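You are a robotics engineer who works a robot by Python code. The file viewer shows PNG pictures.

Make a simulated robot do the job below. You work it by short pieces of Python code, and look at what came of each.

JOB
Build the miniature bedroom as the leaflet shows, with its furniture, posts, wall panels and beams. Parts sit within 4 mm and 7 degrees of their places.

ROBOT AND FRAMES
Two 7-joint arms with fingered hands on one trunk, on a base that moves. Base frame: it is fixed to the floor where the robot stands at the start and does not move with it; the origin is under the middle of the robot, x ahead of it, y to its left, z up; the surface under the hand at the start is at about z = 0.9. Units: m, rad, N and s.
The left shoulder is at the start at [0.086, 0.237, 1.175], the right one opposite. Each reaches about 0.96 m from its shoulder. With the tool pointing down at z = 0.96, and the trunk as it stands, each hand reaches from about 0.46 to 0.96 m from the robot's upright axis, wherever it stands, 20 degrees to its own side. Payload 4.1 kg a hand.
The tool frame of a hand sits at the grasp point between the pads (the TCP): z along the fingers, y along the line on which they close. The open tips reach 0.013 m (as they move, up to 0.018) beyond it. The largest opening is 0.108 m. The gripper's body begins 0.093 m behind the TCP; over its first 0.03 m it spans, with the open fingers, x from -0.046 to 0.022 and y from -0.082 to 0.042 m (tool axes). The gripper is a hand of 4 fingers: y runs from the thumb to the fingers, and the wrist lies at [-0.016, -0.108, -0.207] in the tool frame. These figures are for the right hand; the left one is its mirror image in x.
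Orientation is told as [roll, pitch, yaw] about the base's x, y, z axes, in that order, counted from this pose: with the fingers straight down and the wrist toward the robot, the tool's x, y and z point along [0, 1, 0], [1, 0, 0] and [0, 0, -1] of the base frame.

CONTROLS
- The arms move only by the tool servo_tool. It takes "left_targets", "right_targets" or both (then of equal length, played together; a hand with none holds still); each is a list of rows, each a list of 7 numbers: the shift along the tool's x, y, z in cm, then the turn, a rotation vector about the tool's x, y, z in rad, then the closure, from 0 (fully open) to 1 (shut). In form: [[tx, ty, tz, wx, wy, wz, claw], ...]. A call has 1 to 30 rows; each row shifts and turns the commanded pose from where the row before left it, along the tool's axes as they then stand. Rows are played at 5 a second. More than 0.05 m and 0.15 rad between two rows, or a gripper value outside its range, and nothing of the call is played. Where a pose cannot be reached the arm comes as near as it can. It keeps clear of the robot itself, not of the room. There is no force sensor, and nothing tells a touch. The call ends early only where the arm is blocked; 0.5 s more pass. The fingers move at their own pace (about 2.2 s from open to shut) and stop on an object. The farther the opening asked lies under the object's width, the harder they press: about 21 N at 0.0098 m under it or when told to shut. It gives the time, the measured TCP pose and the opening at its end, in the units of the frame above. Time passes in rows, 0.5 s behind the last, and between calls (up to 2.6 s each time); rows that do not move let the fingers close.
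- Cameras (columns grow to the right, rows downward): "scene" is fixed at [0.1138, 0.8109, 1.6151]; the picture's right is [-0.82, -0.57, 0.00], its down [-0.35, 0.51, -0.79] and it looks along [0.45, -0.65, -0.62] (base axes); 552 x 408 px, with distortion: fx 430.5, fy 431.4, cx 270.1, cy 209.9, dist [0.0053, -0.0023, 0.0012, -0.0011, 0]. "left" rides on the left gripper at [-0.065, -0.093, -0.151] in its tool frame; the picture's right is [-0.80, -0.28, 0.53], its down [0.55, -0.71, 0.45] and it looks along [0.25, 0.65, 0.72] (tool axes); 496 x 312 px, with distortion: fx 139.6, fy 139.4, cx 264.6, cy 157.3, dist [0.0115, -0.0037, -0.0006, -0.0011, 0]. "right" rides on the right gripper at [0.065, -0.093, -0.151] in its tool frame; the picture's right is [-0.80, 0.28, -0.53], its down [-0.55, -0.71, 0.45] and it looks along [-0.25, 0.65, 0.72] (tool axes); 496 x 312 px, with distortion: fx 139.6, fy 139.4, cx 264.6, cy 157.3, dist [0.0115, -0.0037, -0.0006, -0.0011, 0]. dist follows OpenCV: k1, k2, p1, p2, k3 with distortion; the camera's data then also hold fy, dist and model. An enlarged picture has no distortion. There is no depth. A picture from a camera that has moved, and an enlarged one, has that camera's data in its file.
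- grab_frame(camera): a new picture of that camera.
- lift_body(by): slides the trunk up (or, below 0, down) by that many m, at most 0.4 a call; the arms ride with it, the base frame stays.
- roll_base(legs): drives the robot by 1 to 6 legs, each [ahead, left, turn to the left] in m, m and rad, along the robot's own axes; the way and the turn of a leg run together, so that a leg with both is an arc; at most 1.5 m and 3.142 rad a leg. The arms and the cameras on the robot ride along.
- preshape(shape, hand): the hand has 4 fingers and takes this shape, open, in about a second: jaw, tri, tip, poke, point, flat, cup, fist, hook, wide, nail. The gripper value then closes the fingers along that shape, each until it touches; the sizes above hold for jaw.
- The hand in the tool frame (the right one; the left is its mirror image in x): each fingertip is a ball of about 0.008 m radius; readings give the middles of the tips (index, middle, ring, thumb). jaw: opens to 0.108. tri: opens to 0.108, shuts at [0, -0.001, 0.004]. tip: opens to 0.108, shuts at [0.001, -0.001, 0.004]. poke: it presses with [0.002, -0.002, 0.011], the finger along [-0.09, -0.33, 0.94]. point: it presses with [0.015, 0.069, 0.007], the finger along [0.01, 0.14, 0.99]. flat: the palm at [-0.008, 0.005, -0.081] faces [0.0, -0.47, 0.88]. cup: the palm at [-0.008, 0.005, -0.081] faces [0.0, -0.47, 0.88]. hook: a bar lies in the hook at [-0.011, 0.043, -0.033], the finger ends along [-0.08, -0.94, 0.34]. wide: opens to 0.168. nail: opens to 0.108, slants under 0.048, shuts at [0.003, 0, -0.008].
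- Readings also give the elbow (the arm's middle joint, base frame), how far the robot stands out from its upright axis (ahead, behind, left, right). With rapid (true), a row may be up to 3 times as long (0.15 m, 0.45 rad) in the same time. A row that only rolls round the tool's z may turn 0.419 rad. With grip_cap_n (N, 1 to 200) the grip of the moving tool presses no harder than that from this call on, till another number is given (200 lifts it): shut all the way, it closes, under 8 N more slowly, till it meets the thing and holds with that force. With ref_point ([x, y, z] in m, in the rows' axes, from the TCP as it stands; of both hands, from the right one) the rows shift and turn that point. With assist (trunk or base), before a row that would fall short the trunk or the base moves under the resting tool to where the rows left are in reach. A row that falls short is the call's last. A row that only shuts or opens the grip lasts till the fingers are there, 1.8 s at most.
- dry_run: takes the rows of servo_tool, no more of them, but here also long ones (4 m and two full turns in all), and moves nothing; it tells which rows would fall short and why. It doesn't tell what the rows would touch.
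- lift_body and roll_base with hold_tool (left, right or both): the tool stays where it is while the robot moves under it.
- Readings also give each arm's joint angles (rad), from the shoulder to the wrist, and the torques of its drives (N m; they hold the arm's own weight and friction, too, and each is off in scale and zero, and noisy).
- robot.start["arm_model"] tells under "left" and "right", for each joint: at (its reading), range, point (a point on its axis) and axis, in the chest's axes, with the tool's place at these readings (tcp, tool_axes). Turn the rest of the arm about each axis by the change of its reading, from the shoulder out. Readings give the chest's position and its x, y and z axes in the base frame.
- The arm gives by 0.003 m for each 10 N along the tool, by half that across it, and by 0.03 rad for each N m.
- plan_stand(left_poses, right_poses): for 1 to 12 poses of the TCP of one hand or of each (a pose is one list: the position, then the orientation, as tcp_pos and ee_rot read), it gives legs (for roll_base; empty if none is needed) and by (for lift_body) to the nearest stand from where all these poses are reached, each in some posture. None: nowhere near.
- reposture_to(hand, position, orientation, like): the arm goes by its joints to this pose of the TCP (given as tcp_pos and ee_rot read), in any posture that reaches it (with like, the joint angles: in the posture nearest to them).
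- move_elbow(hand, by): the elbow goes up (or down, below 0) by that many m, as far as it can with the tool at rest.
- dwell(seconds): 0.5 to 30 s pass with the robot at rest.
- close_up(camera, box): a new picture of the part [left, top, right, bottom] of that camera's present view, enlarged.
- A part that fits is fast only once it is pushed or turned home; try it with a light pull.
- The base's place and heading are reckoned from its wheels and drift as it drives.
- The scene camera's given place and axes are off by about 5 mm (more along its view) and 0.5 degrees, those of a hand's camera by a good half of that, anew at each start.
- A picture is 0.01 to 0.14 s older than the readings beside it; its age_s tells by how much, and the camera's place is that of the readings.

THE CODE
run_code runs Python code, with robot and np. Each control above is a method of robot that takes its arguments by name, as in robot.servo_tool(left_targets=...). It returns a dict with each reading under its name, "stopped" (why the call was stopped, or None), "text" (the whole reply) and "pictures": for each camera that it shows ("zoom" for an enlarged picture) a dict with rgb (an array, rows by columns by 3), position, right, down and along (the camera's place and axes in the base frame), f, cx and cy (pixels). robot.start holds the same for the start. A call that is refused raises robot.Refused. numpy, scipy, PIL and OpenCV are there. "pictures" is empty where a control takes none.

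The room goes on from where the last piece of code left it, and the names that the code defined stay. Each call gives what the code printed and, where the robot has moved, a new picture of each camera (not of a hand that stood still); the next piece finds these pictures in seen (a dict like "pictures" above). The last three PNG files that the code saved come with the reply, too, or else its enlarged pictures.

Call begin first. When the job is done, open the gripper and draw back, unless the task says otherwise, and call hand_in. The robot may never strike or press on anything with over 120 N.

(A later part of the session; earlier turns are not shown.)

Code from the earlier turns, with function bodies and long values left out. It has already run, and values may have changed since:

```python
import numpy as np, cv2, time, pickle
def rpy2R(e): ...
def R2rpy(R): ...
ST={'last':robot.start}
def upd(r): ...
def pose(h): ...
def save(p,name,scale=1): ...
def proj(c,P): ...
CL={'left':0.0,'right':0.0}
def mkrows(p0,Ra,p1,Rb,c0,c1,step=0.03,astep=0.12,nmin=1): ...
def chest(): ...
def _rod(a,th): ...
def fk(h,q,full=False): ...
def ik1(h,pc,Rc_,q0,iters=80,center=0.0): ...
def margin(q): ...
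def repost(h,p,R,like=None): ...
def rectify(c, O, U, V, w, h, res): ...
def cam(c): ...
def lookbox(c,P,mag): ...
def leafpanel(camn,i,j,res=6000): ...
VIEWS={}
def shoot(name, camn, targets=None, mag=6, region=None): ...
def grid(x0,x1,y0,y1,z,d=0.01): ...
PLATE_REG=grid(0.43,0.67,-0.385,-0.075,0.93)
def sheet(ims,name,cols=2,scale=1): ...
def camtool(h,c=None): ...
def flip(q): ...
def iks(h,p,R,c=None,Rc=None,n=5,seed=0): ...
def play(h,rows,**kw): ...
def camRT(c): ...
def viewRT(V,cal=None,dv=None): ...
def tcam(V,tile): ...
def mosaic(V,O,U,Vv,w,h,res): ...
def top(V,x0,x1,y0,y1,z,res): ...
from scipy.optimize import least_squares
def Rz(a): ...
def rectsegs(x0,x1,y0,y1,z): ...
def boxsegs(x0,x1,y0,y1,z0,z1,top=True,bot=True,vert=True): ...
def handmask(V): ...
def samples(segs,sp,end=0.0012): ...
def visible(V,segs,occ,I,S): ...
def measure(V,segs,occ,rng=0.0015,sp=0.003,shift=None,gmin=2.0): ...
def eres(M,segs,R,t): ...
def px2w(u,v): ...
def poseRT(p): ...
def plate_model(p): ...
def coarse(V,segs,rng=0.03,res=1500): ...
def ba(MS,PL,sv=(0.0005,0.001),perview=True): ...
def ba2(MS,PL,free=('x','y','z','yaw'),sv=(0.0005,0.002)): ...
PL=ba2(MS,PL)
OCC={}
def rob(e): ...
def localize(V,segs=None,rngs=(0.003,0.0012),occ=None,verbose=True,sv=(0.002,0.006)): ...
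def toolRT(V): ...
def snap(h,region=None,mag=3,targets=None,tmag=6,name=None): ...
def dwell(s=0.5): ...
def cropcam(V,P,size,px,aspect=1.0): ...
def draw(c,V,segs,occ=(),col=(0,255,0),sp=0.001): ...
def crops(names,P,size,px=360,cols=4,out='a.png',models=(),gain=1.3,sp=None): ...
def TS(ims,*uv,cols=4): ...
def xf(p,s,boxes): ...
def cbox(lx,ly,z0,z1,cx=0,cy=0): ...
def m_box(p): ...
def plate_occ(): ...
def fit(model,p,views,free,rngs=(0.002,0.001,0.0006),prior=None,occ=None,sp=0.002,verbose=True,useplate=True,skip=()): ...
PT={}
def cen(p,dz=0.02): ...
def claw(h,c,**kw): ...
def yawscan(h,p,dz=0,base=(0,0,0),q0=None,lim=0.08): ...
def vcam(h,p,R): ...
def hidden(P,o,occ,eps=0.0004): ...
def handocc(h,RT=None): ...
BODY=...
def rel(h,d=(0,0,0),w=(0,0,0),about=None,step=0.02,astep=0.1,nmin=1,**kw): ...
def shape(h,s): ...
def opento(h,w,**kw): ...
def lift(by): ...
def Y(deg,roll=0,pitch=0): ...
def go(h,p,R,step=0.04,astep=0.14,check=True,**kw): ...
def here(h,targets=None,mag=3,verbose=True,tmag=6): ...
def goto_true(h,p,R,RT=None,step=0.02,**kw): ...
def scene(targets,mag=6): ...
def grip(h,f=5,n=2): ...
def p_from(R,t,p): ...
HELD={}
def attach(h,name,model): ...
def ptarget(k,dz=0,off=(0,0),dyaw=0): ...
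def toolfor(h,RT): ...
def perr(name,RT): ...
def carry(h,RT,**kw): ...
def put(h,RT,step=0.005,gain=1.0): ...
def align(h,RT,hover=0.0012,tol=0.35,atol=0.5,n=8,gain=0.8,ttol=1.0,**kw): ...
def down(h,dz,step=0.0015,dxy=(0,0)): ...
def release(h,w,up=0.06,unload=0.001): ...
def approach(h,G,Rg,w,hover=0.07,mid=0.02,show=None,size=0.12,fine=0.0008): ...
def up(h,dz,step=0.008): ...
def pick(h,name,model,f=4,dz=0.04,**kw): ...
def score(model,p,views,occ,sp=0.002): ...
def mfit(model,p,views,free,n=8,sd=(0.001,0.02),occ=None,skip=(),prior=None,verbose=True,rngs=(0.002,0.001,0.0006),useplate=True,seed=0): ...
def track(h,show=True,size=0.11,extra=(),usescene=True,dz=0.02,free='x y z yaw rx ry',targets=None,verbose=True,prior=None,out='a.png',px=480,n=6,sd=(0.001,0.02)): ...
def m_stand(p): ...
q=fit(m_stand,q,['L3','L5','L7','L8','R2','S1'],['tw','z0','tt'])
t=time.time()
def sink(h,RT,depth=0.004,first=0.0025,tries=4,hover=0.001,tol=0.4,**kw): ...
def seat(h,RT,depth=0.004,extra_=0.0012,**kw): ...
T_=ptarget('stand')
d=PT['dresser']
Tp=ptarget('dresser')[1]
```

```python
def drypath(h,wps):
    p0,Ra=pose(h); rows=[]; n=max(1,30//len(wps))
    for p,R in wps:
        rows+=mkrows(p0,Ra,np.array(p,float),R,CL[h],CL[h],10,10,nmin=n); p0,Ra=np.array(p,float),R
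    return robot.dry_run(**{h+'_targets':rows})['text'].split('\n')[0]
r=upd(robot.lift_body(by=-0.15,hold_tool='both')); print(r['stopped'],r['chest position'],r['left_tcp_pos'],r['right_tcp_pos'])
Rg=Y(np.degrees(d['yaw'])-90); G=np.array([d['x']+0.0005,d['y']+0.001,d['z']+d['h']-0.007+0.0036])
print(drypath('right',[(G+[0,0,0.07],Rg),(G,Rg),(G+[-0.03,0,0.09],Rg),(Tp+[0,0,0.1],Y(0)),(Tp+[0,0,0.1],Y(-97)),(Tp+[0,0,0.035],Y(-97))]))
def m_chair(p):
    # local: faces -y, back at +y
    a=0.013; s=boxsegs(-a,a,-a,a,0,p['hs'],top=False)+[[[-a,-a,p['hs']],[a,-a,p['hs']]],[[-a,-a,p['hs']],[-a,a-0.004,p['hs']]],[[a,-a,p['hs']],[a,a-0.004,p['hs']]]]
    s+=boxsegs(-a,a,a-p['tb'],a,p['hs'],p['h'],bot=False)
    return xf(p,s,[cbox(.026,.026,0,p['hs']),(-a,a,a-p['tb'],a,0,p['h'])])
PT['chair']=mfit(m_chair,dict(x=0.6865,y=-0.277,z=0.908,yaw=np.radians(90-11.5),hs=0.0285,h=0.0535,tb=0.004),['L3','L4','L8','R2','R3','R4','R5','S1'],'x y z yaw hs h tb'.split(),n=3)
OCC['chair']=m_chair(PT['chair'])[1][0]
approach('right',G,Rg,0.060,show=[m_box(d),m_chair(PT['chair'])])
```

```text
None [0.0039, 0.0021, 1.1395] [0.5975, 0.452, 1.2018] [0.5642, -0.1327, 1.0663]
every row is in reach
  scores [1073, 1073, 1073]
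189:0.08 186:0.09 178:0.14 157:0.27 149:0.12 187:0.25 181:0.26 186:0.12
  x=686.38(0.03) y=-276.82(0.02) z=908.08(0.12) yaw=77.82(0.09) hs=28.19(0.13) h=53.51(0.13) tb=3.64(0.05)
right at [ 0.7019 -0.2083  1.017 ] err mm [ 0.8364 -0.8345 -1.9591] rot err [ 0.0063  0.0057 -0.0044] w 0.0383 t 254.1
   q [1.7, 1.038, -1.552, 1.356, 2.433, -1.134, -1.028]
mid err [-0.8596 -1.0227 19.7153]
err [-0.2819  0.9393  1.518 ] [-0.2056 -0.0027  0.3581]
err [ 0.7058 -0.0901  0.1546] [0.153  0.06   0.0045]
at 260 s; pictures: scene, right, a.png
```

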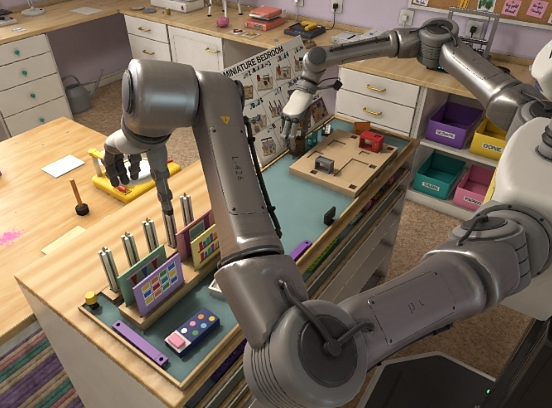

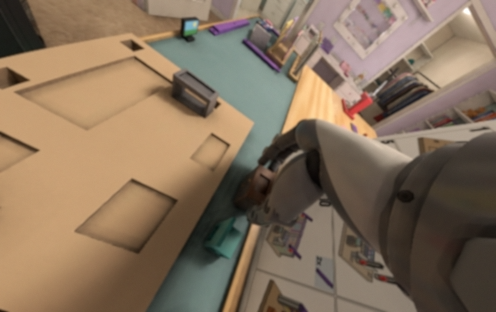

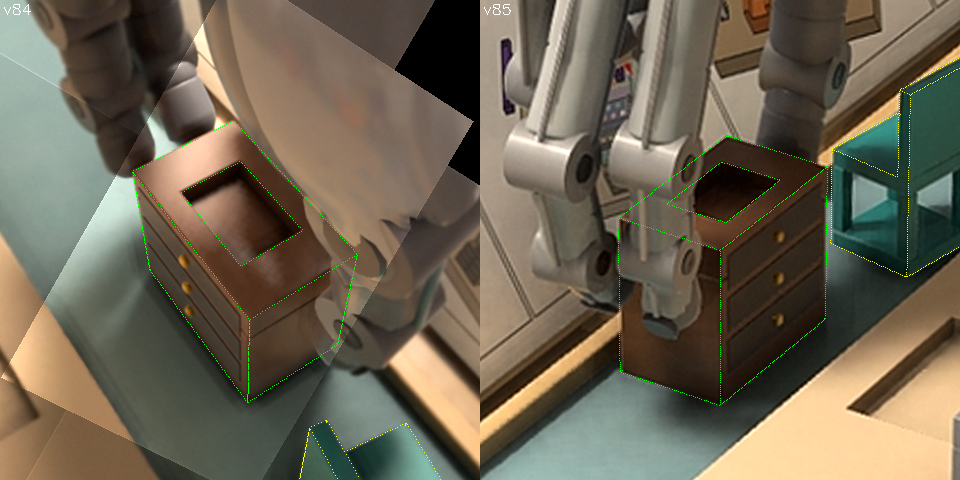

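```python
pick('right','dresser',m_box,5,0.075,out='a.png')
T_=ptarget('dresser')
p,R=toolfor('right',ptarget('dresser',0.06))
go('right',p,Y(0),step=0.02,astep=0.14)
carry('right',ptarget('dresser',0.05),step=0.02,astep=0.14)
track('right',out='b.png'); perr('dresser',T_)
```

```text
grip w 0.0469 [[10.0, 30.2, 3.9], [-9.5, 31.1, 3.5], [-26.6, -5.7, -68.2], [-3.2, -32.4, 2.5]]
  scores [303, 302, 300, 300, 298, 140]
191:0.11 182:0.17
  x=699.20(0.06) y=-206.62(0.10) z=982.15(0.07) yaw=177.29(0.14) rx=0.49(0.18) ry=0.73(0.12)
  in-hand t [ 1.7414 -0.0428 40.5108] change [ 0.6273  1.0299 -0.7204]
right at [ 0.6237 -0.1901  1.0295] err mm [ 0.675  -1.2704 -2.3956] rot err [-0.    -0.003 -0.005] w 0.045 t 269.2
   q [2.14, 1.182, -2.157, 2.236, 1.087, -0.874, 1.674]
right at [ 0.6225 -0.1875  1.0244] err mm [-0.525   1.3296  2.5044] rot err [0.0035 0.0068 0.0065] w 0.0451 t 272.1
   q [2.168, 0.728, -2.086, 1.806, 1.958, -1.569, 2.761]
  scores [295, 290, 290, 290, 262, 123]
174:0.07 183:0.12
  x=623.72(0.06) y=-185.47(0.12) z=985.25(0.07) yaw=-1.18(0.14) rx=0.93(0.19) ry=-0.19(0.11)
  in-hand t [ 2.266  -0.9127 40.3102] change [ 0.5246 -0.8699 -0.2006]
  ERR mm [-0.64  3.14 53.88] deg [ 0.94 -0.17  0.87]
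at 273 s; pictures: scene, right, a.png, b.png
```

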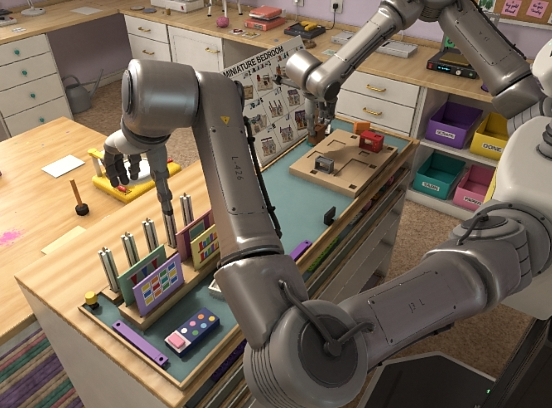

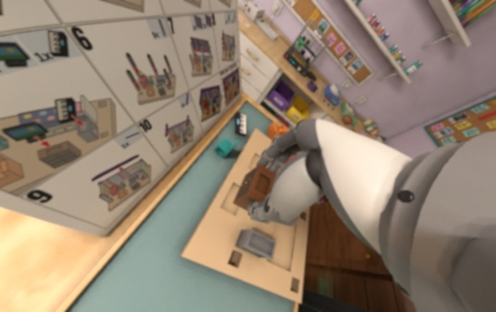

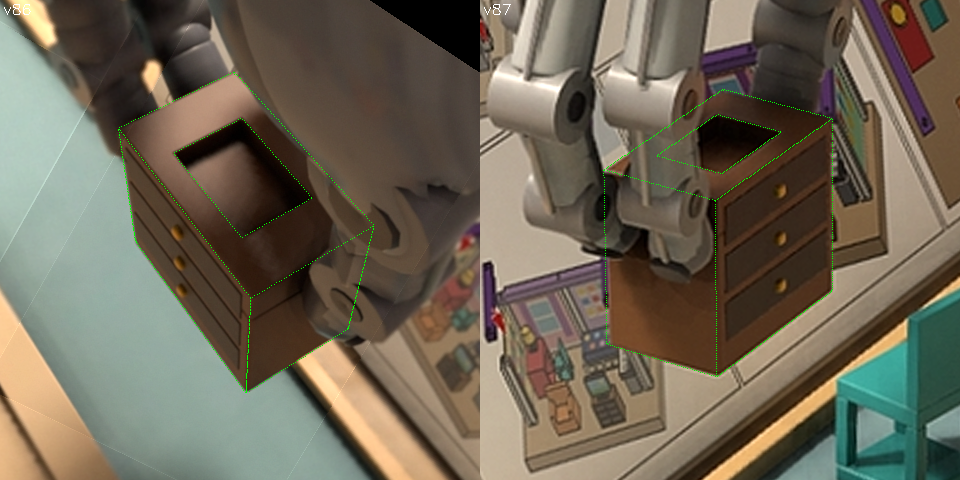

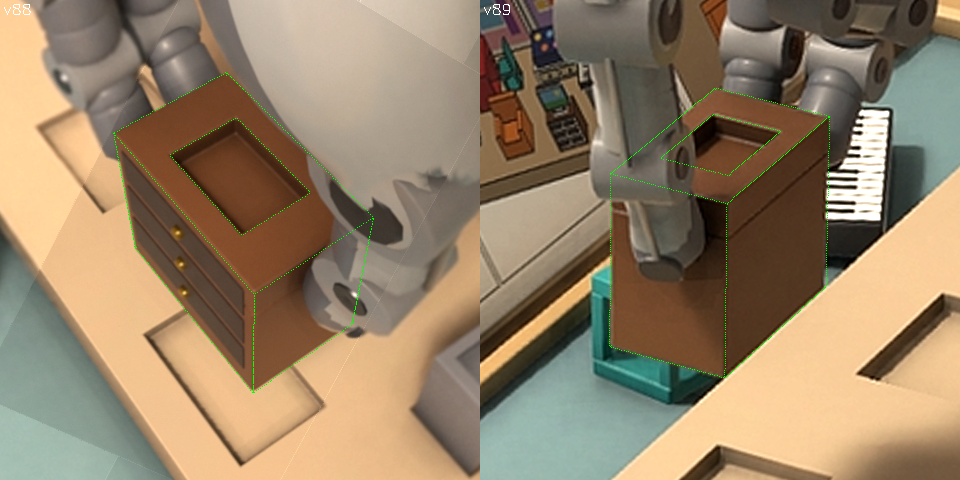

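```python
put('right',ptarget('dresser',0.005),step=0.01); track('right',show=False,verbose=False); perr('dresser',T_)
if sink('right',T_,tol=0.55): seat('right',T_)
else: track('right')
```

```text
ERR mm [ 1.44 -0.39  2.93] deg [ 0.27 -0.21  0.37]
  ERR mm [-1.57  1.09  0.93] deg [ 0.32  2.22 -0.18]
  ERR mm [ 1.19 -1.5   1.54] deg [-1.37 -0.92  0.32]
  ERR mm [ 0.62 -0.95 -0.15] deg [-0.38 -0.35  0.38]
  ERR mm [-1.93  1.42  1.83] deg [ 1.08  1.19 -0.2 ]
  ERR mm [-0.14 -0.05  0.8 ] deg [ 0.11  0.38 -0.4 ]
aligned 5
  ERR mm [-0.14 -0.05  0.8 ] deg [ 0.11  0.38 -0.4 ]
  ERR mm [-0.55 -0.23 -2.75] deg [ 0.02  1.13 -0.55]
entered
  ERR mm [-0.55 -0.23 -2.75] deg [ 0.02  1.13 -0.55]
  scores [174, 174, 173, 172, 145, 136]
145:0.20 122:0.08
  x=623.11(0.12) y=-188.89(0.19) z=926.94(0.10) yaw=-2.25(0.19) rx=0.13(0.26) ry=0.37(0.18)
  in-hand t [ 1.0578 -0.5557 41.3509] change [ 0.4162 -0.1467 -0.0064]
  ERR mm [-1.13 -0.3  -4.42] deg [ 0.12  0.38 -0.19]
at 283 s; pictures: scene, right, a.png
```

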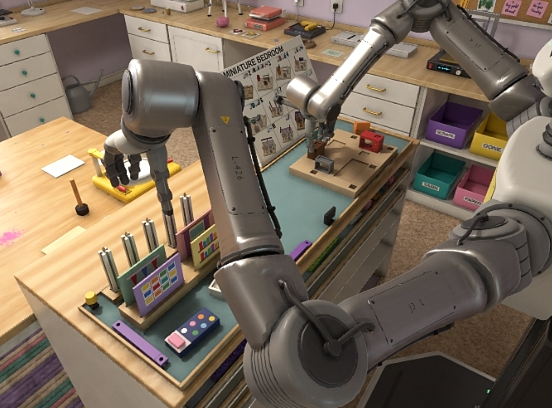

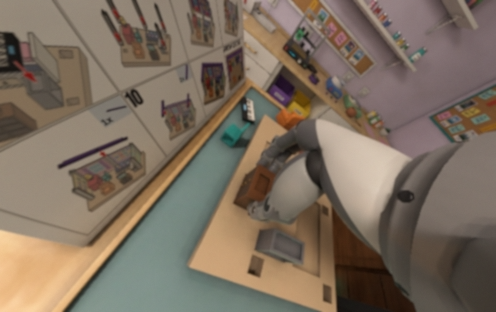

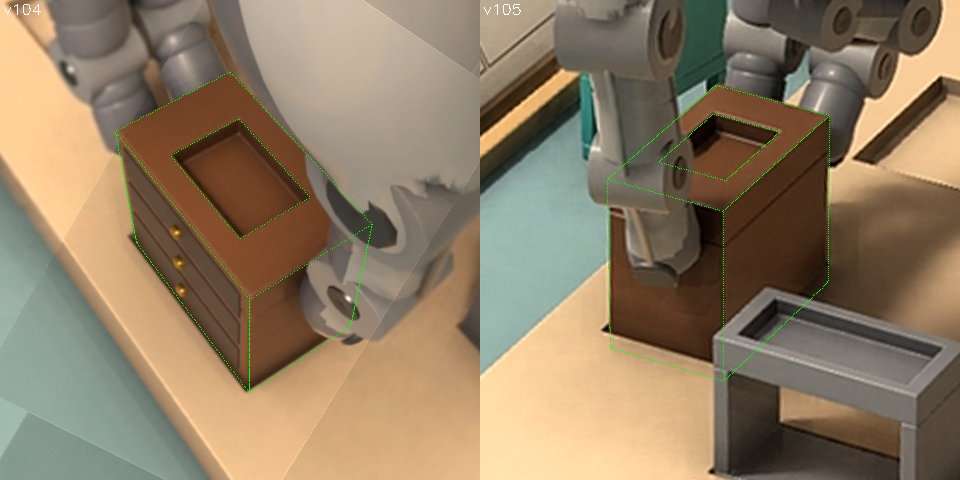

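```python
release('right',0.062,0.10)
go('right',[0.60,-0.33,1.10],Y(20))
def platecheck(update=False):
    global PL
    V=snap('scene',PLATE_REG,5); ST['scene_V']=V
    q=fit(plate_model,PL,[V],['x','y','yaw'],(0.002,0.001,0.0006),useplate=False,sp=0.003,occ=[handocc('left'),handocc('right')],verbose=False)
    print('plate shift mm',round((q['x']-PL['x'])*1000,2),round((q['y']-PL['y'])*1000,2),'deg',round(np.degrees(q['yaw']-PL['yaw']),3))
    if update: PL=q
    return V
S=platecheck(); here('right',[cen(PT[k]) for k in('dresser','stand','desk')])
for k,m in(('dresser',m_box),('stand',m_stand),('desk',m_box)):
    PT[k].update(rx=0,ry=0); PT[k]=mfit(m,PT[k],[S,ST['right_V']],'x y z yaw'.split(),n=3,skip=(k,),occ=ST['right_V']['occ'],verbose=False); perr(k,ptarget(k)); OCC[k]=m(PT[k])[1][0]
save(S['full'],'a.png',0.1)
```

```text
right at [ 0.5974 -0.3297  1.1002] err mm [-2.6  0.3  0.2] rot err [-0.0005 -0.0044  0.0019] w 0.0641 t 291.8
   q [2.265, 1.587, -2.143, 2.152, 1.611, -0.771, 0.627]
plate shift mm 0.0 0.04 deg 0.028
loc n 642 med 0.071 inl 0.83 dv [ 0.6125 -1.089   0.0481  3.0132 -1.3235  0.7021]
true [ 0.5983 -0.3297  1.1004] rpy deg [-0.0438 -0.1518 19.9141] read-true [-0.7076 -0.1051  0.1559]
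  ERR mm [-0.39 -0.62 -4.64] deg [0.   0.   0.08]
  ERR mm [-0.16  0.08 -4.71] deg [ 0.    0.   -0.19]
  ERR mm [ 0.59  0.26 -3.95] deg [0.   0.   0.14]
at 292 s; pictures: scene, right, a.png
```

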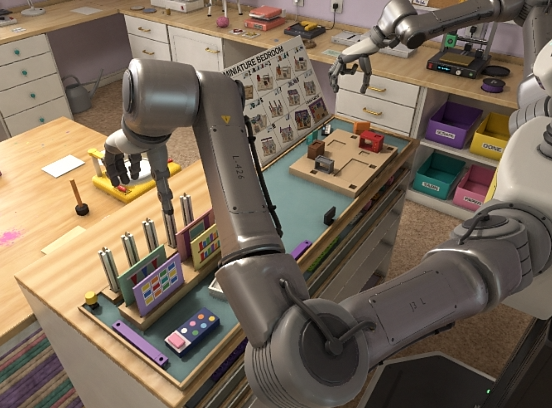

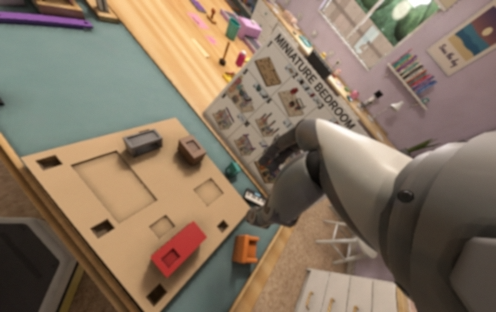

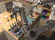

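```python
def gridded(im,x1,y1,res,d=0.05):
    im=np.ascontiguousarray(im)
    for x in np.arange(np.ceil((x1-im.shape[0]/res)/d)*d,x1,d):
        v=int((x1-x)*res); cv2.line(im,(0,v),(8,v),(255,255,0),1); cv2.putText(im,'%.2f'%x,(10,v+4),0,0.4,(255,255,0),1)
    for y in np.arange(np.ceil((y1-im.shape[1]/res)/d)*d,y1,d):
        u=int((y1-y)*res); cv2.line(im,(u,0),(u,8),(255,255,0),1); cv2.putText(im,'%.2f'%y,(u-14,20),0,0.4,(255,255,0),1)
    return im
sheet([gridded(top(VIEWS[n],0.41,0.77,0.0,0.56,0.92,1300),0.77,0.56,1300) for n in ('M1','M2','M3','S1')],'a.png',2)
```

```text
at 292 s; pictures: a.png
```

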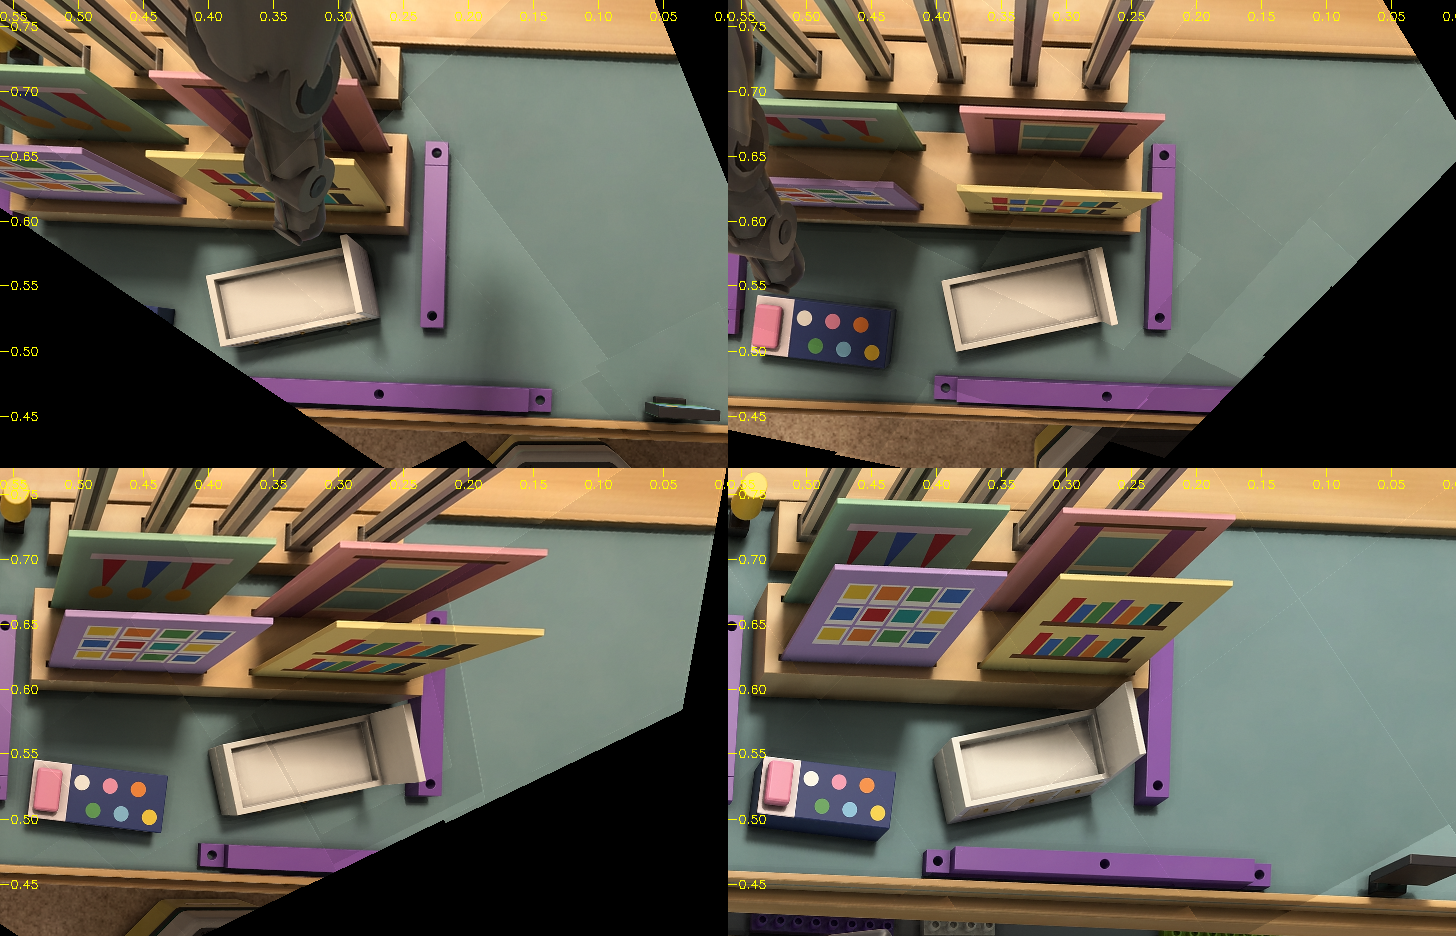

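```python
def TT(label,*uv,names=('M1','M2','M3','S1'),W=728,H=468,x1=0.77,y1=0.56,res=1300,z=0.92):
    A=np.zeros((3,3)); b=np.zeros(3); rs=[]
    for u,v in uv:
        V=VIEWS[names[(v//H)*2+u//W]]; o=viewRT(V)[1]; d=np.array([x1-(v%H+.5)/res,y1-(u%W+.5)/res,z])-o; d/=np.linalg.norm(d)
        M=np.eye(3)-np.outer(d,d); A+=M; b+=M@o; rs.append((o,M))
    P=np.linalg.solve(A,b); print(label,P,[round(float(np.linalg.norm(M@(P-o)))*1000,1) for o,M in rs]); return P
TT('bed foot far',(207,275),(943,281),(221,745),(953,738))
TT('bed foot near',(221,345),(956,351),(236,813),(967,807))
TT('bed head top far',(346,235),(1102,248),(409,703),(1129,683))
TT('bed head top near',(362,304),(1117,323),(426,781),(1145,753))
TT('long hole L',(945,388),(212,855),(937,861))
TT('long hole M',(379,394),(1106,396),(1104,863))
TT('long hole R',(540,400),(1259,874))
TT('B hole far',(436,152),(1164,155),(435,621))
TT('B hole near',(432,315),(1159,317),(430,784),(1157,785))
TT('matt head far',(758,295),(36,760),(760,757))
TT('matt foot far',(895,308),(168,775),(896,772))
TT('matt foot near',(889,366),(163,832),(890,828))
TT('rack near R',(408,227),(1140,231))
TT('rack far R',(406,134),(1140,135))
TT('rack far L',(35,588),(768,583))
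TT('rack near L',(33,677),(764,673))
TT('prack far L',(776,35),(51,502),(780,502))
TT('prack near L',(775,89),(50,556),(778,556))
TT('prack near R',(400,110),(1128,103))
TT('purple top L',(66,611),(835,566))
TT('purple top R',(81,149),(895,183),(273,619),(1006,572))
TT('yellow top L',(146,151),(958,185),(338,622),(1061,575))
TT('yellow top R',(353,159),(1161,193),(544,629),(1232,581))
TT('pink top L',(150,71),(961,106),(341,543),(1064,508))
TT('pink top R',(358,79),(1165,114),(547,549),(1235,514))
TT('green top R',(86,68),(897,103),(276,539),(1009,505))
TT('green top L',(69,531),(838,499));
```

```text
bed foot far [0.555  0.3936 0.9303] [1.3, 1.5, 1.1, 0.5]
bed foot near [0.5031 0.3831 0.9308] [1.0, 1.6, 1.3, 0.7]
bed head top far [0.5781 0.281  0.9582] [0.8, 1.6, 1.0, 1.0]
bed head top near [0.5273 0.2701 0.9589] [4.3, 1.9, 1.6, 1.3]
long hole L [0.4706 0.3939 0.9135] [1.1, 0.9, 0.9]
long hole M [0.4659 0.2688 0.9189] [0.7, 1.1, 0.8]
long hole R [0.4612 0.1434 0.912 ] [0.2, 0.2]
B hole far [0.6518 0.2243 0.9197] [1.0, 1.3, 0.5]
B hole near [0.5266 0.2277 0.9186] [0.8, 1.0, 0.2, 0.6]
matt head far [0.5441 0.5344 0.9239] [1.3, 2.2, 2.3]
matt foot far [0.5334 0.4312 0.9224] [0.9, 0.2, 1.0]
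matt foot near [0.4898 0.4358 0.9235] [1.3, 0.2, 1.5]
rack near R [0.592  0.2447 0.9278] [0.9, 0.9]
rack far R [0.6626 0.2456 0.929 ] [0.4, 0.4]
rack far L [0.6713 0.5337 0.9319] [0.2, 0.2]
rack near L [0.6066 0.5349 0.9273] [0.1, 0.1]
prack far L [0.7409 0.5209 0.9233] [0.1, 0.2, 0.3]
prack near L [0.7001 0.5219 0.9226] [0.2, 0.5, 0.4]
prack near R [0.6892 0.252  0.9168] [2.3, 2.3]
purple top L [0.6163 0.523  1.0132] [0.1, 0.1]
purple top R [0.6108 0.4092 1.0151] [0.9, 1.4, 0.3, 1.0]
yellow top L [0.6092 0.3733 1.0154] [1.1, 0.7, 0.2, 0.6]
yellow top R [0.6051 0.2595 1.0152] [0.9, 0.9, 0.3, 0.4]
pink top L [0.6534 0.3714 1.0152] [1.1, 0.6, 0.5, 0.4]
pink top R [0.6497 0.257  1.0146] [0.9, 1.2, 0.2, 0.5]
green top R [0.6556 0.4073 1.0147] [1.0, 0.9, 0.5, 0.7]
green top L [0.6604 0.5213 1.0139] [0.1, 0.1]
at 292 s; pictures: none, as the robot has not moved
```

```python
def samples(segs,sp,end=0.0012):
    L=np.linalg.norm(segs[:,1]-segs[:,0],axis=1); I=[];S=[]
    for i,l in enumerate(L):
        if l<2*end+2e-4:
            if l>1e-4: I.append(i); S.append(0.5)
            continue
        n=max(1,int((l-2*end)/sp)); I+=[i]*n; S+=list((end+(np.arange(n)+.5)*(l-2*end)/n)/l)
    return np.array(I,int),np.array(S)
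def circ(cx,cy,z,r,n=12):
    a=np.arange(n+1)*2*np.pi/n; r=r/np.cos(np.pi/n); P=np.stack([cx+r*np.cos(a),cy+r*np.sin(a),z+0*a],1); return [[P[i],P[i+1]] for i in range(n)]
def m_bed(p):
    a,b,h,H,tb=p['lx']/2,p['ly']/2,p['h'],p['H'],p['tb']
    s=rectsegs(-a,a,-b,b,0)+[[[x,-b,0],[x,-b,h]] for x in(-a,a)]+[[[-a,-b,h],[a,-b,h]]]+[[[x,-b,h],[x,b-tb,h]] for x in(-a,a)]
    s+=rectsegs(-a,a,b-tb,b,H)+[[[x,b,0],[x,b,H]] for x in(-a,a)]+[[[x,b-tb,h],[x,b-tb,H]] for x in(-a,a)]
    s+=rectsegs(*cbox(p['qlx'],p['qly'],0,0,0,p['qy'])[:4],h)
    return xf(p,s,[(-a,a,-b,b,0,h),(-a,a,b-tb,b,0,H)])
def m_long(p):
    a,b,h,hl,c=p['lx']/2,p['ly']/2,p['h'],p['hl'],p['ly']/2-p['lap']
    s=rectsegs(-a,a,-b,b,0)+rectsegs(-a,a,-c,c,h)
    for g in(-1,1):
        s+=[[[-a,g*b,hl],[a,g*b,hl]]]+[[[x,g*b,hl],[x,g*c,hl]] for x in(-a,a)]+[[[x,g*b,0],[x,g*b,hl]] for x in(-a,a)]+circ(0,g*p['hs'],hl,p['r'])
    s+=circ(0,0,h,p['r'])
    return xf(p,s,[(-a,a,-b,b,0,hl),(-a,a,-c,c,0,h)])
def m_short(p):
    # local: along x, lap (undercut) at -x
    a,b,h,hl=p['lx']/2,p['ly']/2,p['h'],p['hl']; c=-a+p['lap']
    s=rectsegs(-a,a,-b,b,h)+rectsegs(c,a,-b,b,0)+[[[a,y,0],[a,y,h]] for y in(-b,b)]+[[[-a,y,hl],[-a,y,h]] for y in(-b,b)]+[[[-a,y,hl],[c,y,hl]] for y in(-b,b)]+[[[-a,-b,hl],[-a,b,hl]]]
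    s+=circ(-p['hs'],0,h,p['r'])+circ(p['hs'],0,h,p['r'])
    return xf(p,s,[(c,a,-b,b,0,h),(-a,a,-b,b,hl,h)])
def m_top(p):
    b=cbox(p['lx'],p['ly'],0,p['h']); return xf(p,boxsegs(*b,bot=False),[b])
MOD=dict(dresser=m_box,stand=m_stand,desk=m_box,chair=m_chair,bed=m_bed,long=m_long,shortB=m_short,shortA=m_short,matt=m_box,rack=m_box,prack=m_box,purple=m_top,yellow=m_top,pink=m_top,green=m_top)
D=np.radians
PT['bed']=dict(x=0.541,y=0.332,z=0.908,yaw=D(-168.1),lx=.054,ly=.116,h=.0225,H=.0505,tb=.004,qlx=.0454,qly=.1054,qy=-.001)
PT['long']=dict(x=0.4659,y=0.2687,z=0.9075,yaw=D(-2.15),lx=.018,ly=.268,h=.012,hl=.006,lap=.0187,hs=.125,r=.0037)
PT['shortB']=dict(x=0.5892,y=0.226,z=0.9075,yaw=D(178.45),lx=.143,ly=.018,h=.012,hl=.006,lap=.0187,hs=.0625,r=.0037)
PT['matt']=dict(x=0.517,y=0.485,z=0.9075,yaw=D(-5.9),lx=.044,ly=.104,h=.016)
PT['rack']=dict(x=0.633,y=0.39,z=0.9075,yaw=D(-2.1),lx=.070,ly=.29,h=.022)
PT['prack']=dict(x=0.7155,y=0.386,z=0.9075,yaw=D(-2.1),lx=.04,ly=.27,h=.015)
for k,(x,y) in dict(purple=(.6135,.466),yellow=(.6072,.3164),pink=(.6515,.3142),green=(.658,.4643)).items(): PT[k]=dict(x=x-.002,y=y,z=0.93,yaw=D(-2.2),lx=.004,ly=.114,h=.085)
def jfit(spec,views,freev,rngs=(0.003,0.002,0.001,0.0006),sp=0.004,sv=(0.001,0.003),fixed=(),extra_occ=()):
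    views=[VIEWS[v] if isinstance(v,str) else v for v in views]; fv=[V for V in views if V['cam']!='scene' and freev]
    keys=[(n,k) for n,ks in spec.items() for k in ks.split()]; names=list(spec)+list(fixed)
    def allsegs(P): 
        o=[MOD[n](P[n]) if n!='plate' else plate_model(PL) for n in names]; return np.concatenate([a[0] for a in o]),sum([a[1] for a in o],[])
    for rng in rngs:
        segs,occ=allsegs(PT); occ=occ+[o for k,o in OCC.items() if k not in names]+[plate_occ()]+list(extra_occ)
        Ms=[measure(V,segs,occ+V.get('occ',[]),rng,sp) for V in views]
        x0=np.r_[[PT[n][k] for n,k in keys],np.concatenate([V.get('dv',np.zeros(6)) for V in fv]) if fv else []]
        def unpack(x):
            P={n:dict(PT[n]) for n in names if n!='plate'}
            for (n,k),v in zip(keys,x): P[n][k]=float(v)
            return P,{id(V):x[len(keys)+6*i:len(keys)+6*i+6] for i,V in enumerate(fv)}
        def f(x):
            P,dv=unpack(x); sg,_=allsegs(P); r=[(x-x0)[:len(keys)]/0.003]
            for V,M in zip(views,Ms):
                R,t=viewRT(V,None,dv.get(id(V)))
                if len(M): r.append(0.5*rob(eres(M,sg,R,t)/np.hypot(M[:,4],(0.00008+0.15*max(rng-0.0006,0))/M[:,5])))
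            for v in dv.values(): r.append(v/np.r_[[sv[0]]*3,[sv[1]]*3])
            return np.concatenate(r)
        s=least_squares(f,x0,x_scale=0.001,max_nfev=15); P,dv=unpack(s.x); PT.update(P)
        for V in fv: V['dv']=dv[id(V)]
    sg,_=allsegs(PT)
    for V,M in zip(views,Ms):
        if len(M): e=np.abs(eres(M,sg,*viewRT(V))*M[:,5])*1000; print(V.get('name',''),len(M),'%.2f'%np.median(e),V.get('dv',np.zeros(6))*1000)
    for n,ks in spec.items(): print(n,' '.join('%s=%.2f'%(k,np.degrees(PT[n][k]) if k in('yaw','rx','ry') else PT[n][k]*1000) for k in ks.split()))
for n in VIEWS: VIEWS[n].setdefault('name',n)
t=time.time()
jfit(dict(bed='x y z yaw h H',long='x y z yaw',shortB='x y z yaw',matt='x y yaw h',rack='x y yaw lx ly h',prack='x y yaw lx ly h',purple='x y yaw ly h',yellow='x y yaw ly h',pink='x y yaw ly h',green='x y yaw ly h'),['M1','M2','M3','S1'],True)
jfit(dict(bed='x y z yaw h H lx ly qlx qly qy',long='x y z yaw lx ly h hl hs r lap',shortB='x y z yaw lx ly h hs r',matt='x y yaw h lx ly',rack='x y yaw lx ly h',prack='x y yaw lx ly h',purple='x y yaw lx ly h ry rx',yellow='x y yaw lx ly h ry rx',pink='x y yaw lx ly h ry rx',green='x y yaw lx ly h ry rx') if [PT[k].update(rx=0,ry=0) for k in('purple','yellow','pink','green')] else None,['M1','M2','M3','S1'],True,rngs=(0.001,0.0006))
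print(time.time()-t)
LM=['bed','long','shortB','matt','rack','prack','purple','yellow','pink','green']
crops(['M2','S1'],[0.6,0.37,0.94],0.36,720,2,models=[MOD[k](PT[k]) for k in LM],gain=1.1);
```

```text
M1 1100 0.11 [-0.3703  1.0689 -0.7518 -1.4466  0.5462 -0.0423]
M2 1238 0.12 [ 0.7107  0.0141 -0.5701  1.5601 -1.6586 -1.7093]
M3 1240 0.11 [ 0.085   1.0499 -0.118  -1.0179  0.2568 -0.9451]
S1 1343 0.10 [0. 0. 0. 0. 0. 0.]
bed x=540.72 y=332.66 z=907.81 yaw=-168.36 h=22.93 H=50.91
long x=466.03 y=269.23 z=906.91 yaw=-2.41
shortB x=589.11 y=226.37 z=906.88 yaw=178.32
matt x=516.89 y=485.68 yaw=-7.08 h=17.97
rack x=631.21 y=391.21 yaw=-2.37 lx=67.78 ly=290.00 h=25.71
prack x=716.04 y=387.75 yaw=-2.38 lx=39.83 ly=269.86 h=15.93
purple x=612.34 y=467.09 yaw=-2.34 ly=114.78 h=85.02
yellow x=606.16 y=316.97 yaw=-2.35 ly=114.63 h=84.91
pink x=650.12 y=315.18 yaw=-2.32 ly=114.61 h=85.04
green x=656.33 y=465.30 yaw=-2.38 ly=114.81 h=85.07
M1 1124 0.08 [-0.6081  1.5674 -0.7896 -1.5891  0.5358 -0.662 ]
M2 1252 0.06 [ 0.4265  0.3341 -0.555   1.1562 -1.9236 -2.1624]
M3 1241 0.07 [ 0.0551  1.091  -0.0872 -0.9414  0.3334 -1.2994]
S1 1356 0.05 [0. 0. 0. 0. 0. 0.]
bed x=540.52 y=332.99 z=907.94 yaw=-168.39 h=23.14 H=51.35 lx=53.94 ly=115.46 qlx=45.24 qly=103.94 qy=-0.57
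long x=465.87 y=269.53 z=907.33 yaw=-2.44 lx=17.80 ly=267.50 h=11.85 hl=5.81 hs=124.95 r=3.75 lap=18.40
shortB x=588.86 y=226.77 z=907.57 yaw=178.29 lx=142.91 ly=17.52 h=11.63 hs=62.55 r=3.74
matt x=516.77 y=485.75 yaw=-7.09 h=18.26 lx=43.82 ly=103.99
rack x=631.02 y=391.36 yaw=-2.40 lx=67.71 ly=289.82 h=25.89
prack x=715.81 y=387.87 yaw=-2.40 lx=39.79 ly=269.71 h=16.11
purple x=612.09 y=467.21 yaw=-2.34 lx=3.65 ly=114.88 h=85.29 ry=0.03 rx=0.03
yellow x=605.86 y=317.21 yaw=-2.40 lx=3.71 ly=114.72 h=85.29 ry=-0.01 rx=-0.03
pink x=649.75 y=315.40 yaw=-2.36 lx=3.68 ly=114.66 h=85.35 ry=0.02 rx=-0.01
green x=656.01 y=465.39 yaw=-2.39 lx=3.59 ly=114.97 h=85.35 ry=0.02 rx=-0.03
21.156067371368408
at 292 s; pictures: a.png
```

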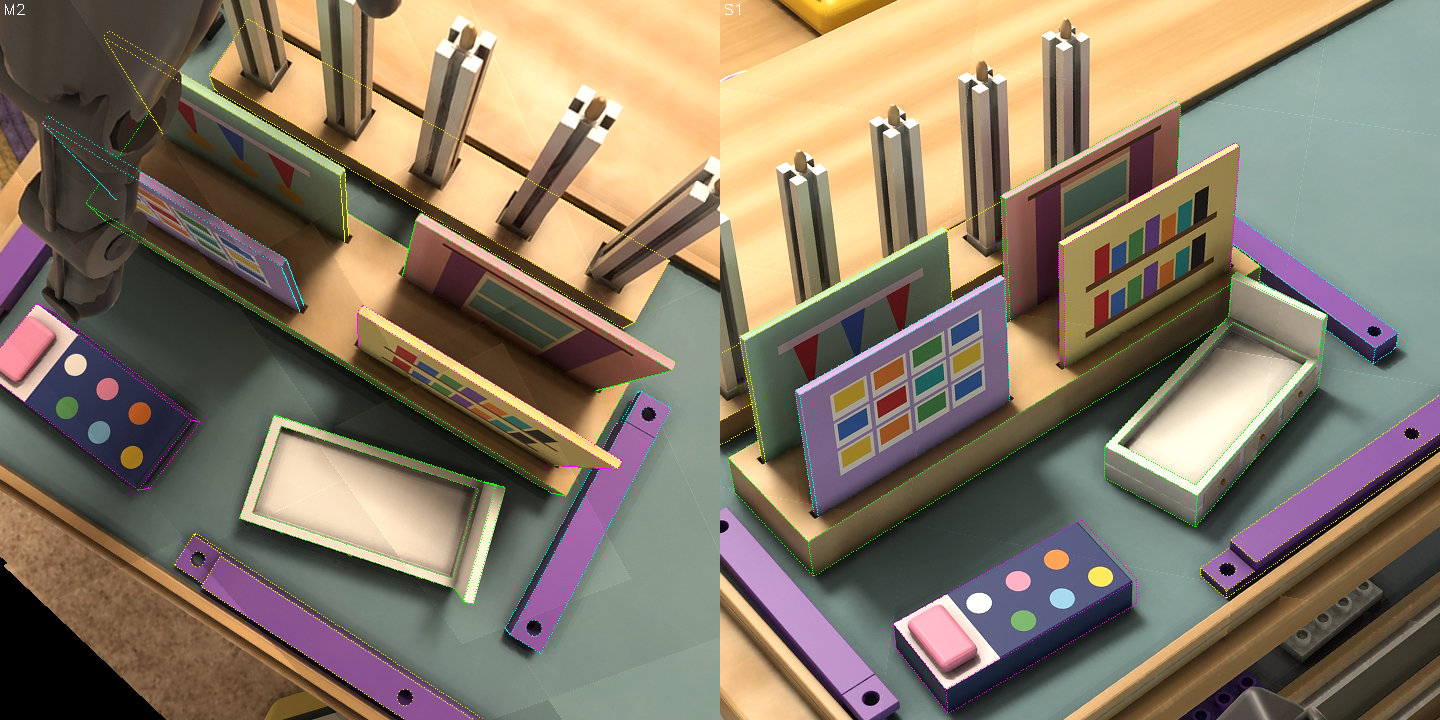

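```python
for k in LM: OCC[k]=MOD[k](PT[k])[1][0]
LAND=['rack','prack','long','shortB','purple','yellow','pink','green']
def landsegs():
    return np.concatenate([plate_model(PL)[0]]+[MOD[k](PT[k])[0] for k in LAND if k in OCC])
def here(h,targets=None,mag=3,verbose=True,tmag=6,dw=0.5):
    if dw: dwell(dw)
    segs=landsegs(); I,S=samples(segs,0.012); P=segs[I,0]+S[:,None]*(segs[I,1]-segs[I,0]); p,R=pose(h)
    dist=np.linalg.norm(P-p,axis=1); near=dist<0.40; c=vcam(h,p,R); P=P[near]; P=P[(P-c['position'])@c['along']>0.03]
    m=np.zeros((312,496),np.uint8); cv2.fillPoly(m,[BODY[h][0].astype(np.int32)],1); uv=proj(c,P).astype(int)
    P=P[m[np.clip(uv[:,1],0,311),np.clip(uv[:,0],0,495)]==0]
    V=snap(h,P,mag,targets,tmag); V['poly']=BODY[h]; V['occ']=[handocc(h)]
    keep=np.linalg.norm(segs.mean(1)-p,axis=1)<0.5
    localize(V,segs[keep],occ=V['occ']+ST.get('held_occ',[]),verbose=verbose); R,t=toolRT(V); V['occ']=[handocc(h,(R,t))]; ST[h+'_V']=V; ST[h+'_RT']=(R,t)
    dd=(pose(h)[0]-t)*1000
    if verbose or np.abs(dd).max()>3.5: print('true',t,'rpy deg',np.degrees(R2rpy(R)),'read-true',dd)
    return R,t
shape('left','tri')
d=PT['bed']; Rb,tb=poseRT(d)
Rg=Rz(d['yaw']+np.pi)@rpy2R([0,-D(4),0]); G=tb+Rb@[0,-0.016,0.0155+0.0036]; print(G,Rg[:,2])
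Tp=ptarget('bed')[1]; c,Rc=chest()
for dz in(0,0.1,0.2):
    print(dz,[[(o[0],o[1].round(2)) for o in iks('left',p_,R_,c+[0,0,dz],Rc,n=2)][:2] for p_,R_ in((G,Rg),(Tp+[0,0,0.02],Y(-182)))])
print(drypath('left',[(G+[0,0,0.12],Rg),(G,Rg),(G+[-0.02,0,0.12],Rg),([0.56,0.08,1.05],Y(-85)),(Tp+[0,0,0.11],Y(-182)),(Tp+[0,0,0.02],Y(-182))]))
```

```text
[0.5373 0.3487 0.927 ] [ 0.0683  0.014  -0.9976]
0 [[(0.35, array([ 0.98,  1.57, -0.96,  2.17, -2.15,  1.16, -1.92])), (0.34, array([ 1.34,  1.6 , -1.39,  2.17, -2.16,  1.06, -1.83]))], [(0.3, array([ 1.78,  0.06, -1.72,  0.79, -0.6 ,  1.71,  0.93])), (0.27, array([ 1.71,  0.09, -1.25,  1.11,  2.26, -1.74, -1.75]))]]
0.1 [[(0.38, array([ 0.79,  1.45, -0.98,  2.13, -2.41,  1.11, -1.83])), (0.37, array([ 1.07,  1.48, -1.33,  2.14, -2.42,  1.03, -1.69]))], [(0.34, array([ 1.57,  0.02, -1.33,  1.07,  2.14, -1.66, -1.83])), (0.33, array([ 1.59, -0.02, -1.66,  0.69, -0.81,  1.67,  0.89]))]]
0.2 [[(0.36, array([ 0.27,  1.13, -0.86,  2.15,  0.18, -1.16,  1.4 ])), (0.36, array([ 0.66,  1.32, -1.41,  2.15,  0.12, -1.04,  1.78]))], [(0.31, array([ 1.42, -0.09, -1.38,  0.9 ,  2.  , -1.62, -1.95])), (0.24, array([ 1.38, -0.16, -1.54,  0.43, -1.09,  1.7 ,  0.77]))]]
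every row is in reach
at 293 s; pictures: scene
```

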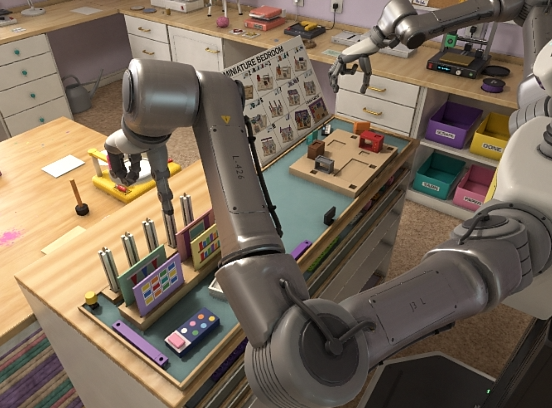

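```python
go('right',[0.58,-0.50,1.08],Y(40))
opento('left',0.062)
go('left',G+[-0.004,0,0.14],Rg)
here('left'); goto_true('left',G+[-0.004,0,0.06],Rg,step=0.015)
here('left'); goto_true('left',G+[-0.001,0,0.03],Rg,step=0.01)
here('left',[G+[0.05,0,0.05],G]); print(ST['last']['left_fingertips'])
S=scene([G+[0.04,0,0.04]])
crops([ST['left_V'],S],G+[0.03,0,0.04],0.16,480,2,models=[MOD['bed'](d),MOD['yellow'](PT['yellow'])],gain=1.1);
```

```text
right at [ 0.5785 -0.5015  1.0788] err mm [-1.5 -1.5 -1.2] rot err [0.0031 0.0026 0.0019] w 0.0641 t 294.8
   q [2.093, 1.749, -2.026, 1.719, 2.25, -0.969, -0.543]
left at [0.5341 0.3492 1.0664] err mm [ 0.7992  0.5382 -0.6355] rot err [ 0.0053 -0.0011 -0.0004] w 0.0617 t 298.4
   q [0.852, 1.588, -0.569, 2.47, 1.126, -1.466, 1.349]
loc n 1061 med 0.117 inl 0.65 dv [ 1.3828  0.7518  0.7345 -0.5742  0.9983 -0.21  ]
true [0.5354 0.3489 1.0645] rpy deg [ 0.2255 -4.0431 11.4106] read-true [-1.3615  0.2946  1.8797]
loc n 882 med 0.096 inl 0.79 dv [ 1.7478  1.3703 -0.9213 -3.1405 -1.0878 -1.3596]
true [0.5347 0.3511 0.9873] rpy deg [ 0.1282 -4.0644 11.4144] read-true [-0.5349 -0.2934  1.02  ]
loc n 841 med 0.115 inl 0.77 dv [ 0.7322  1.8979 -0.0262 -1.249  -1.883  -2.7875]
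true [0.5361 0.3472 0.9574] rpy deg [-0.1634 -4.1099 11.7621] read-true [0.7971 0.8708 0.8624]
[[-0.0086, 0.0382, 0.0055], [0.0103, 0.0386, 0.0046], [0.0266, -0.0079, -0.0603], [0.004, -0.0392, 0.0031]]
at 303 s; pictures: scene, right, left, a.png
```

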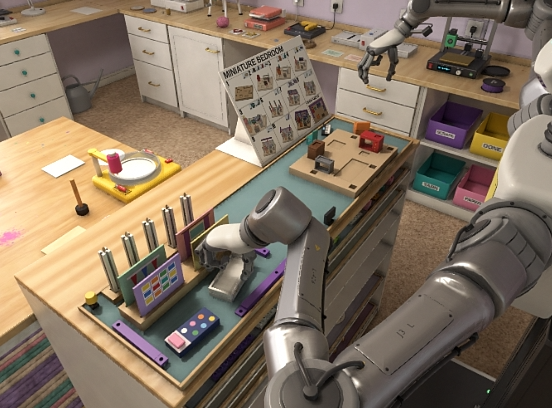

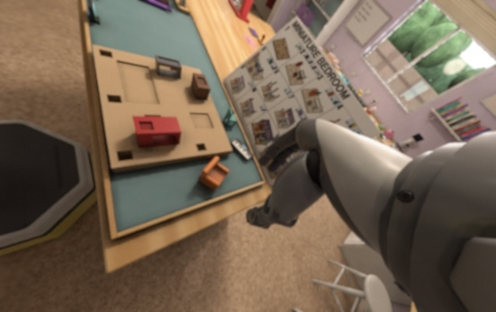

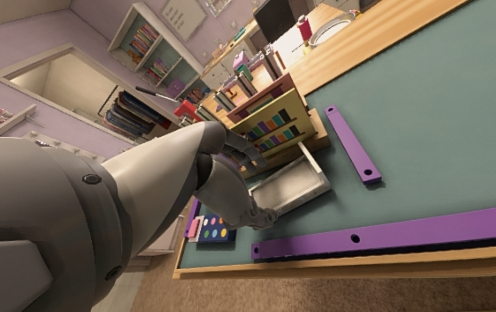

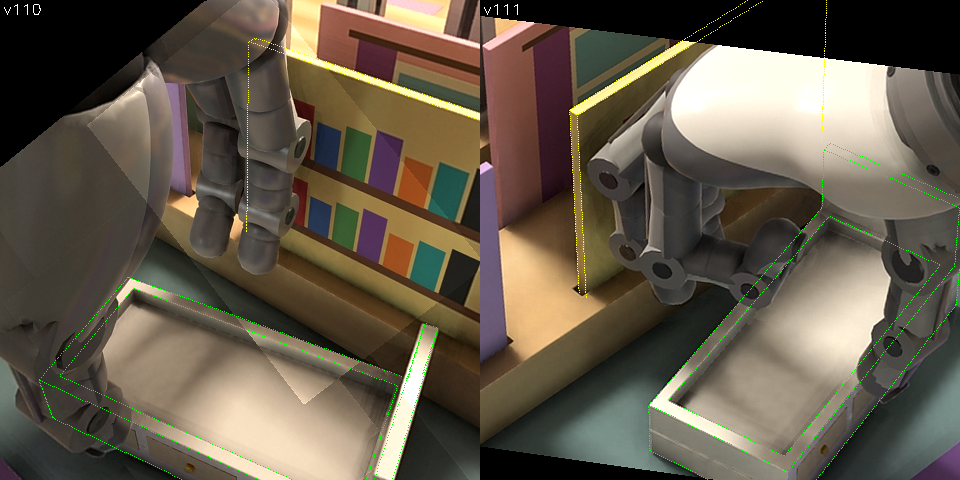

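```python
goto_true('left',G+[0,0,0.010],Rg,step=0.007); R,t=here('left',verbose=False); print((t-G)*1000)
goto_true('left',G+[0,0,0.001],Rg,step=0.005); R,t=here('left',[G+[0.05,0,0.05],G],verbose=False); print((t-G)*1000)
S=scene([G+[0.04,0,0.04]])
crops([ST['left_V'],S],G+[0.02,0,0.03],0.16,480,2,models=[MOD['bed'](d),MOD['yellow'](PT['yellow'])],gain=1.1);
```

```text
[-0.2031  0.0635 10.8349]
[-0.4543 -0.0492  0.5629]
at 306 s; pictures: scene, left, a.png
```

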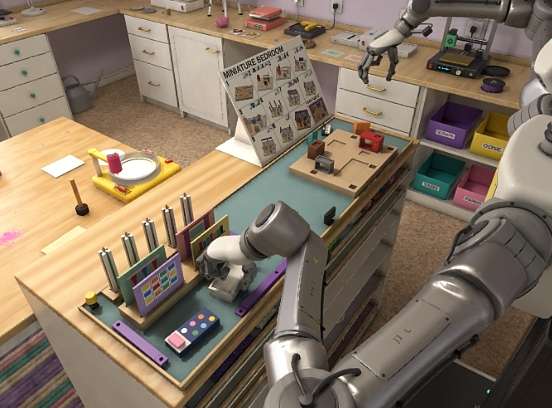

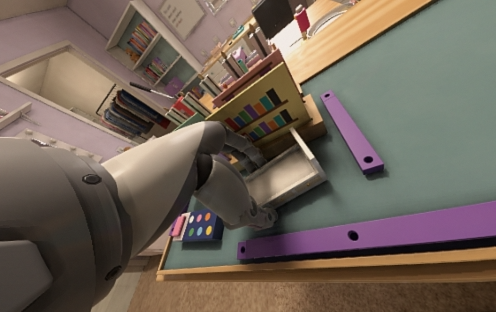

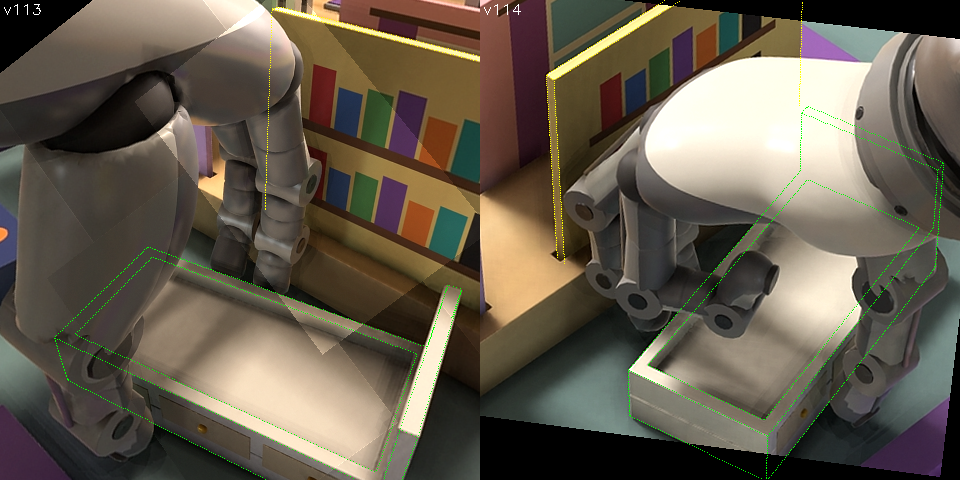

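```python
OCC.pop('bed'); attach('left','bed',m_bed); HELD['left']['targets']=[[0,0.035,0.025],[0,-0.02,0.012]]
grip('left',8); R,t=ST['left_RT']; goto_true('left',t+[-0.002,0,0.008],R,step=0.004); goto_true('left',t+[-0.008,0,0.03],R,step=0.008)
track('left',size=0.16,n=10,sd=(0.0015,0.03))
```

```text
grip w 0.049 [[-8.8, 32.1, 4.5], [9.1, 32.1, 4.1], [27.0, -4.4, -70.9], [3.0, -34.0, 3.2]]
  scores [631, 631, 631, 395, 269, 243, 216, 189, 177, 142]
350:0.12 253:0.09
  x=531.32(0.06) y=334.34(0.06) z=936.89(0.07) yaw=-168.93(0.05) rx=3.25(0.08) ry=0.34(0.08)
  in-hand t [-14.6255  -1.7745  19.9224] change [ 1.3693 -0.7692  0.2405]
at 312 s; pictures: scene, left, a.png
```

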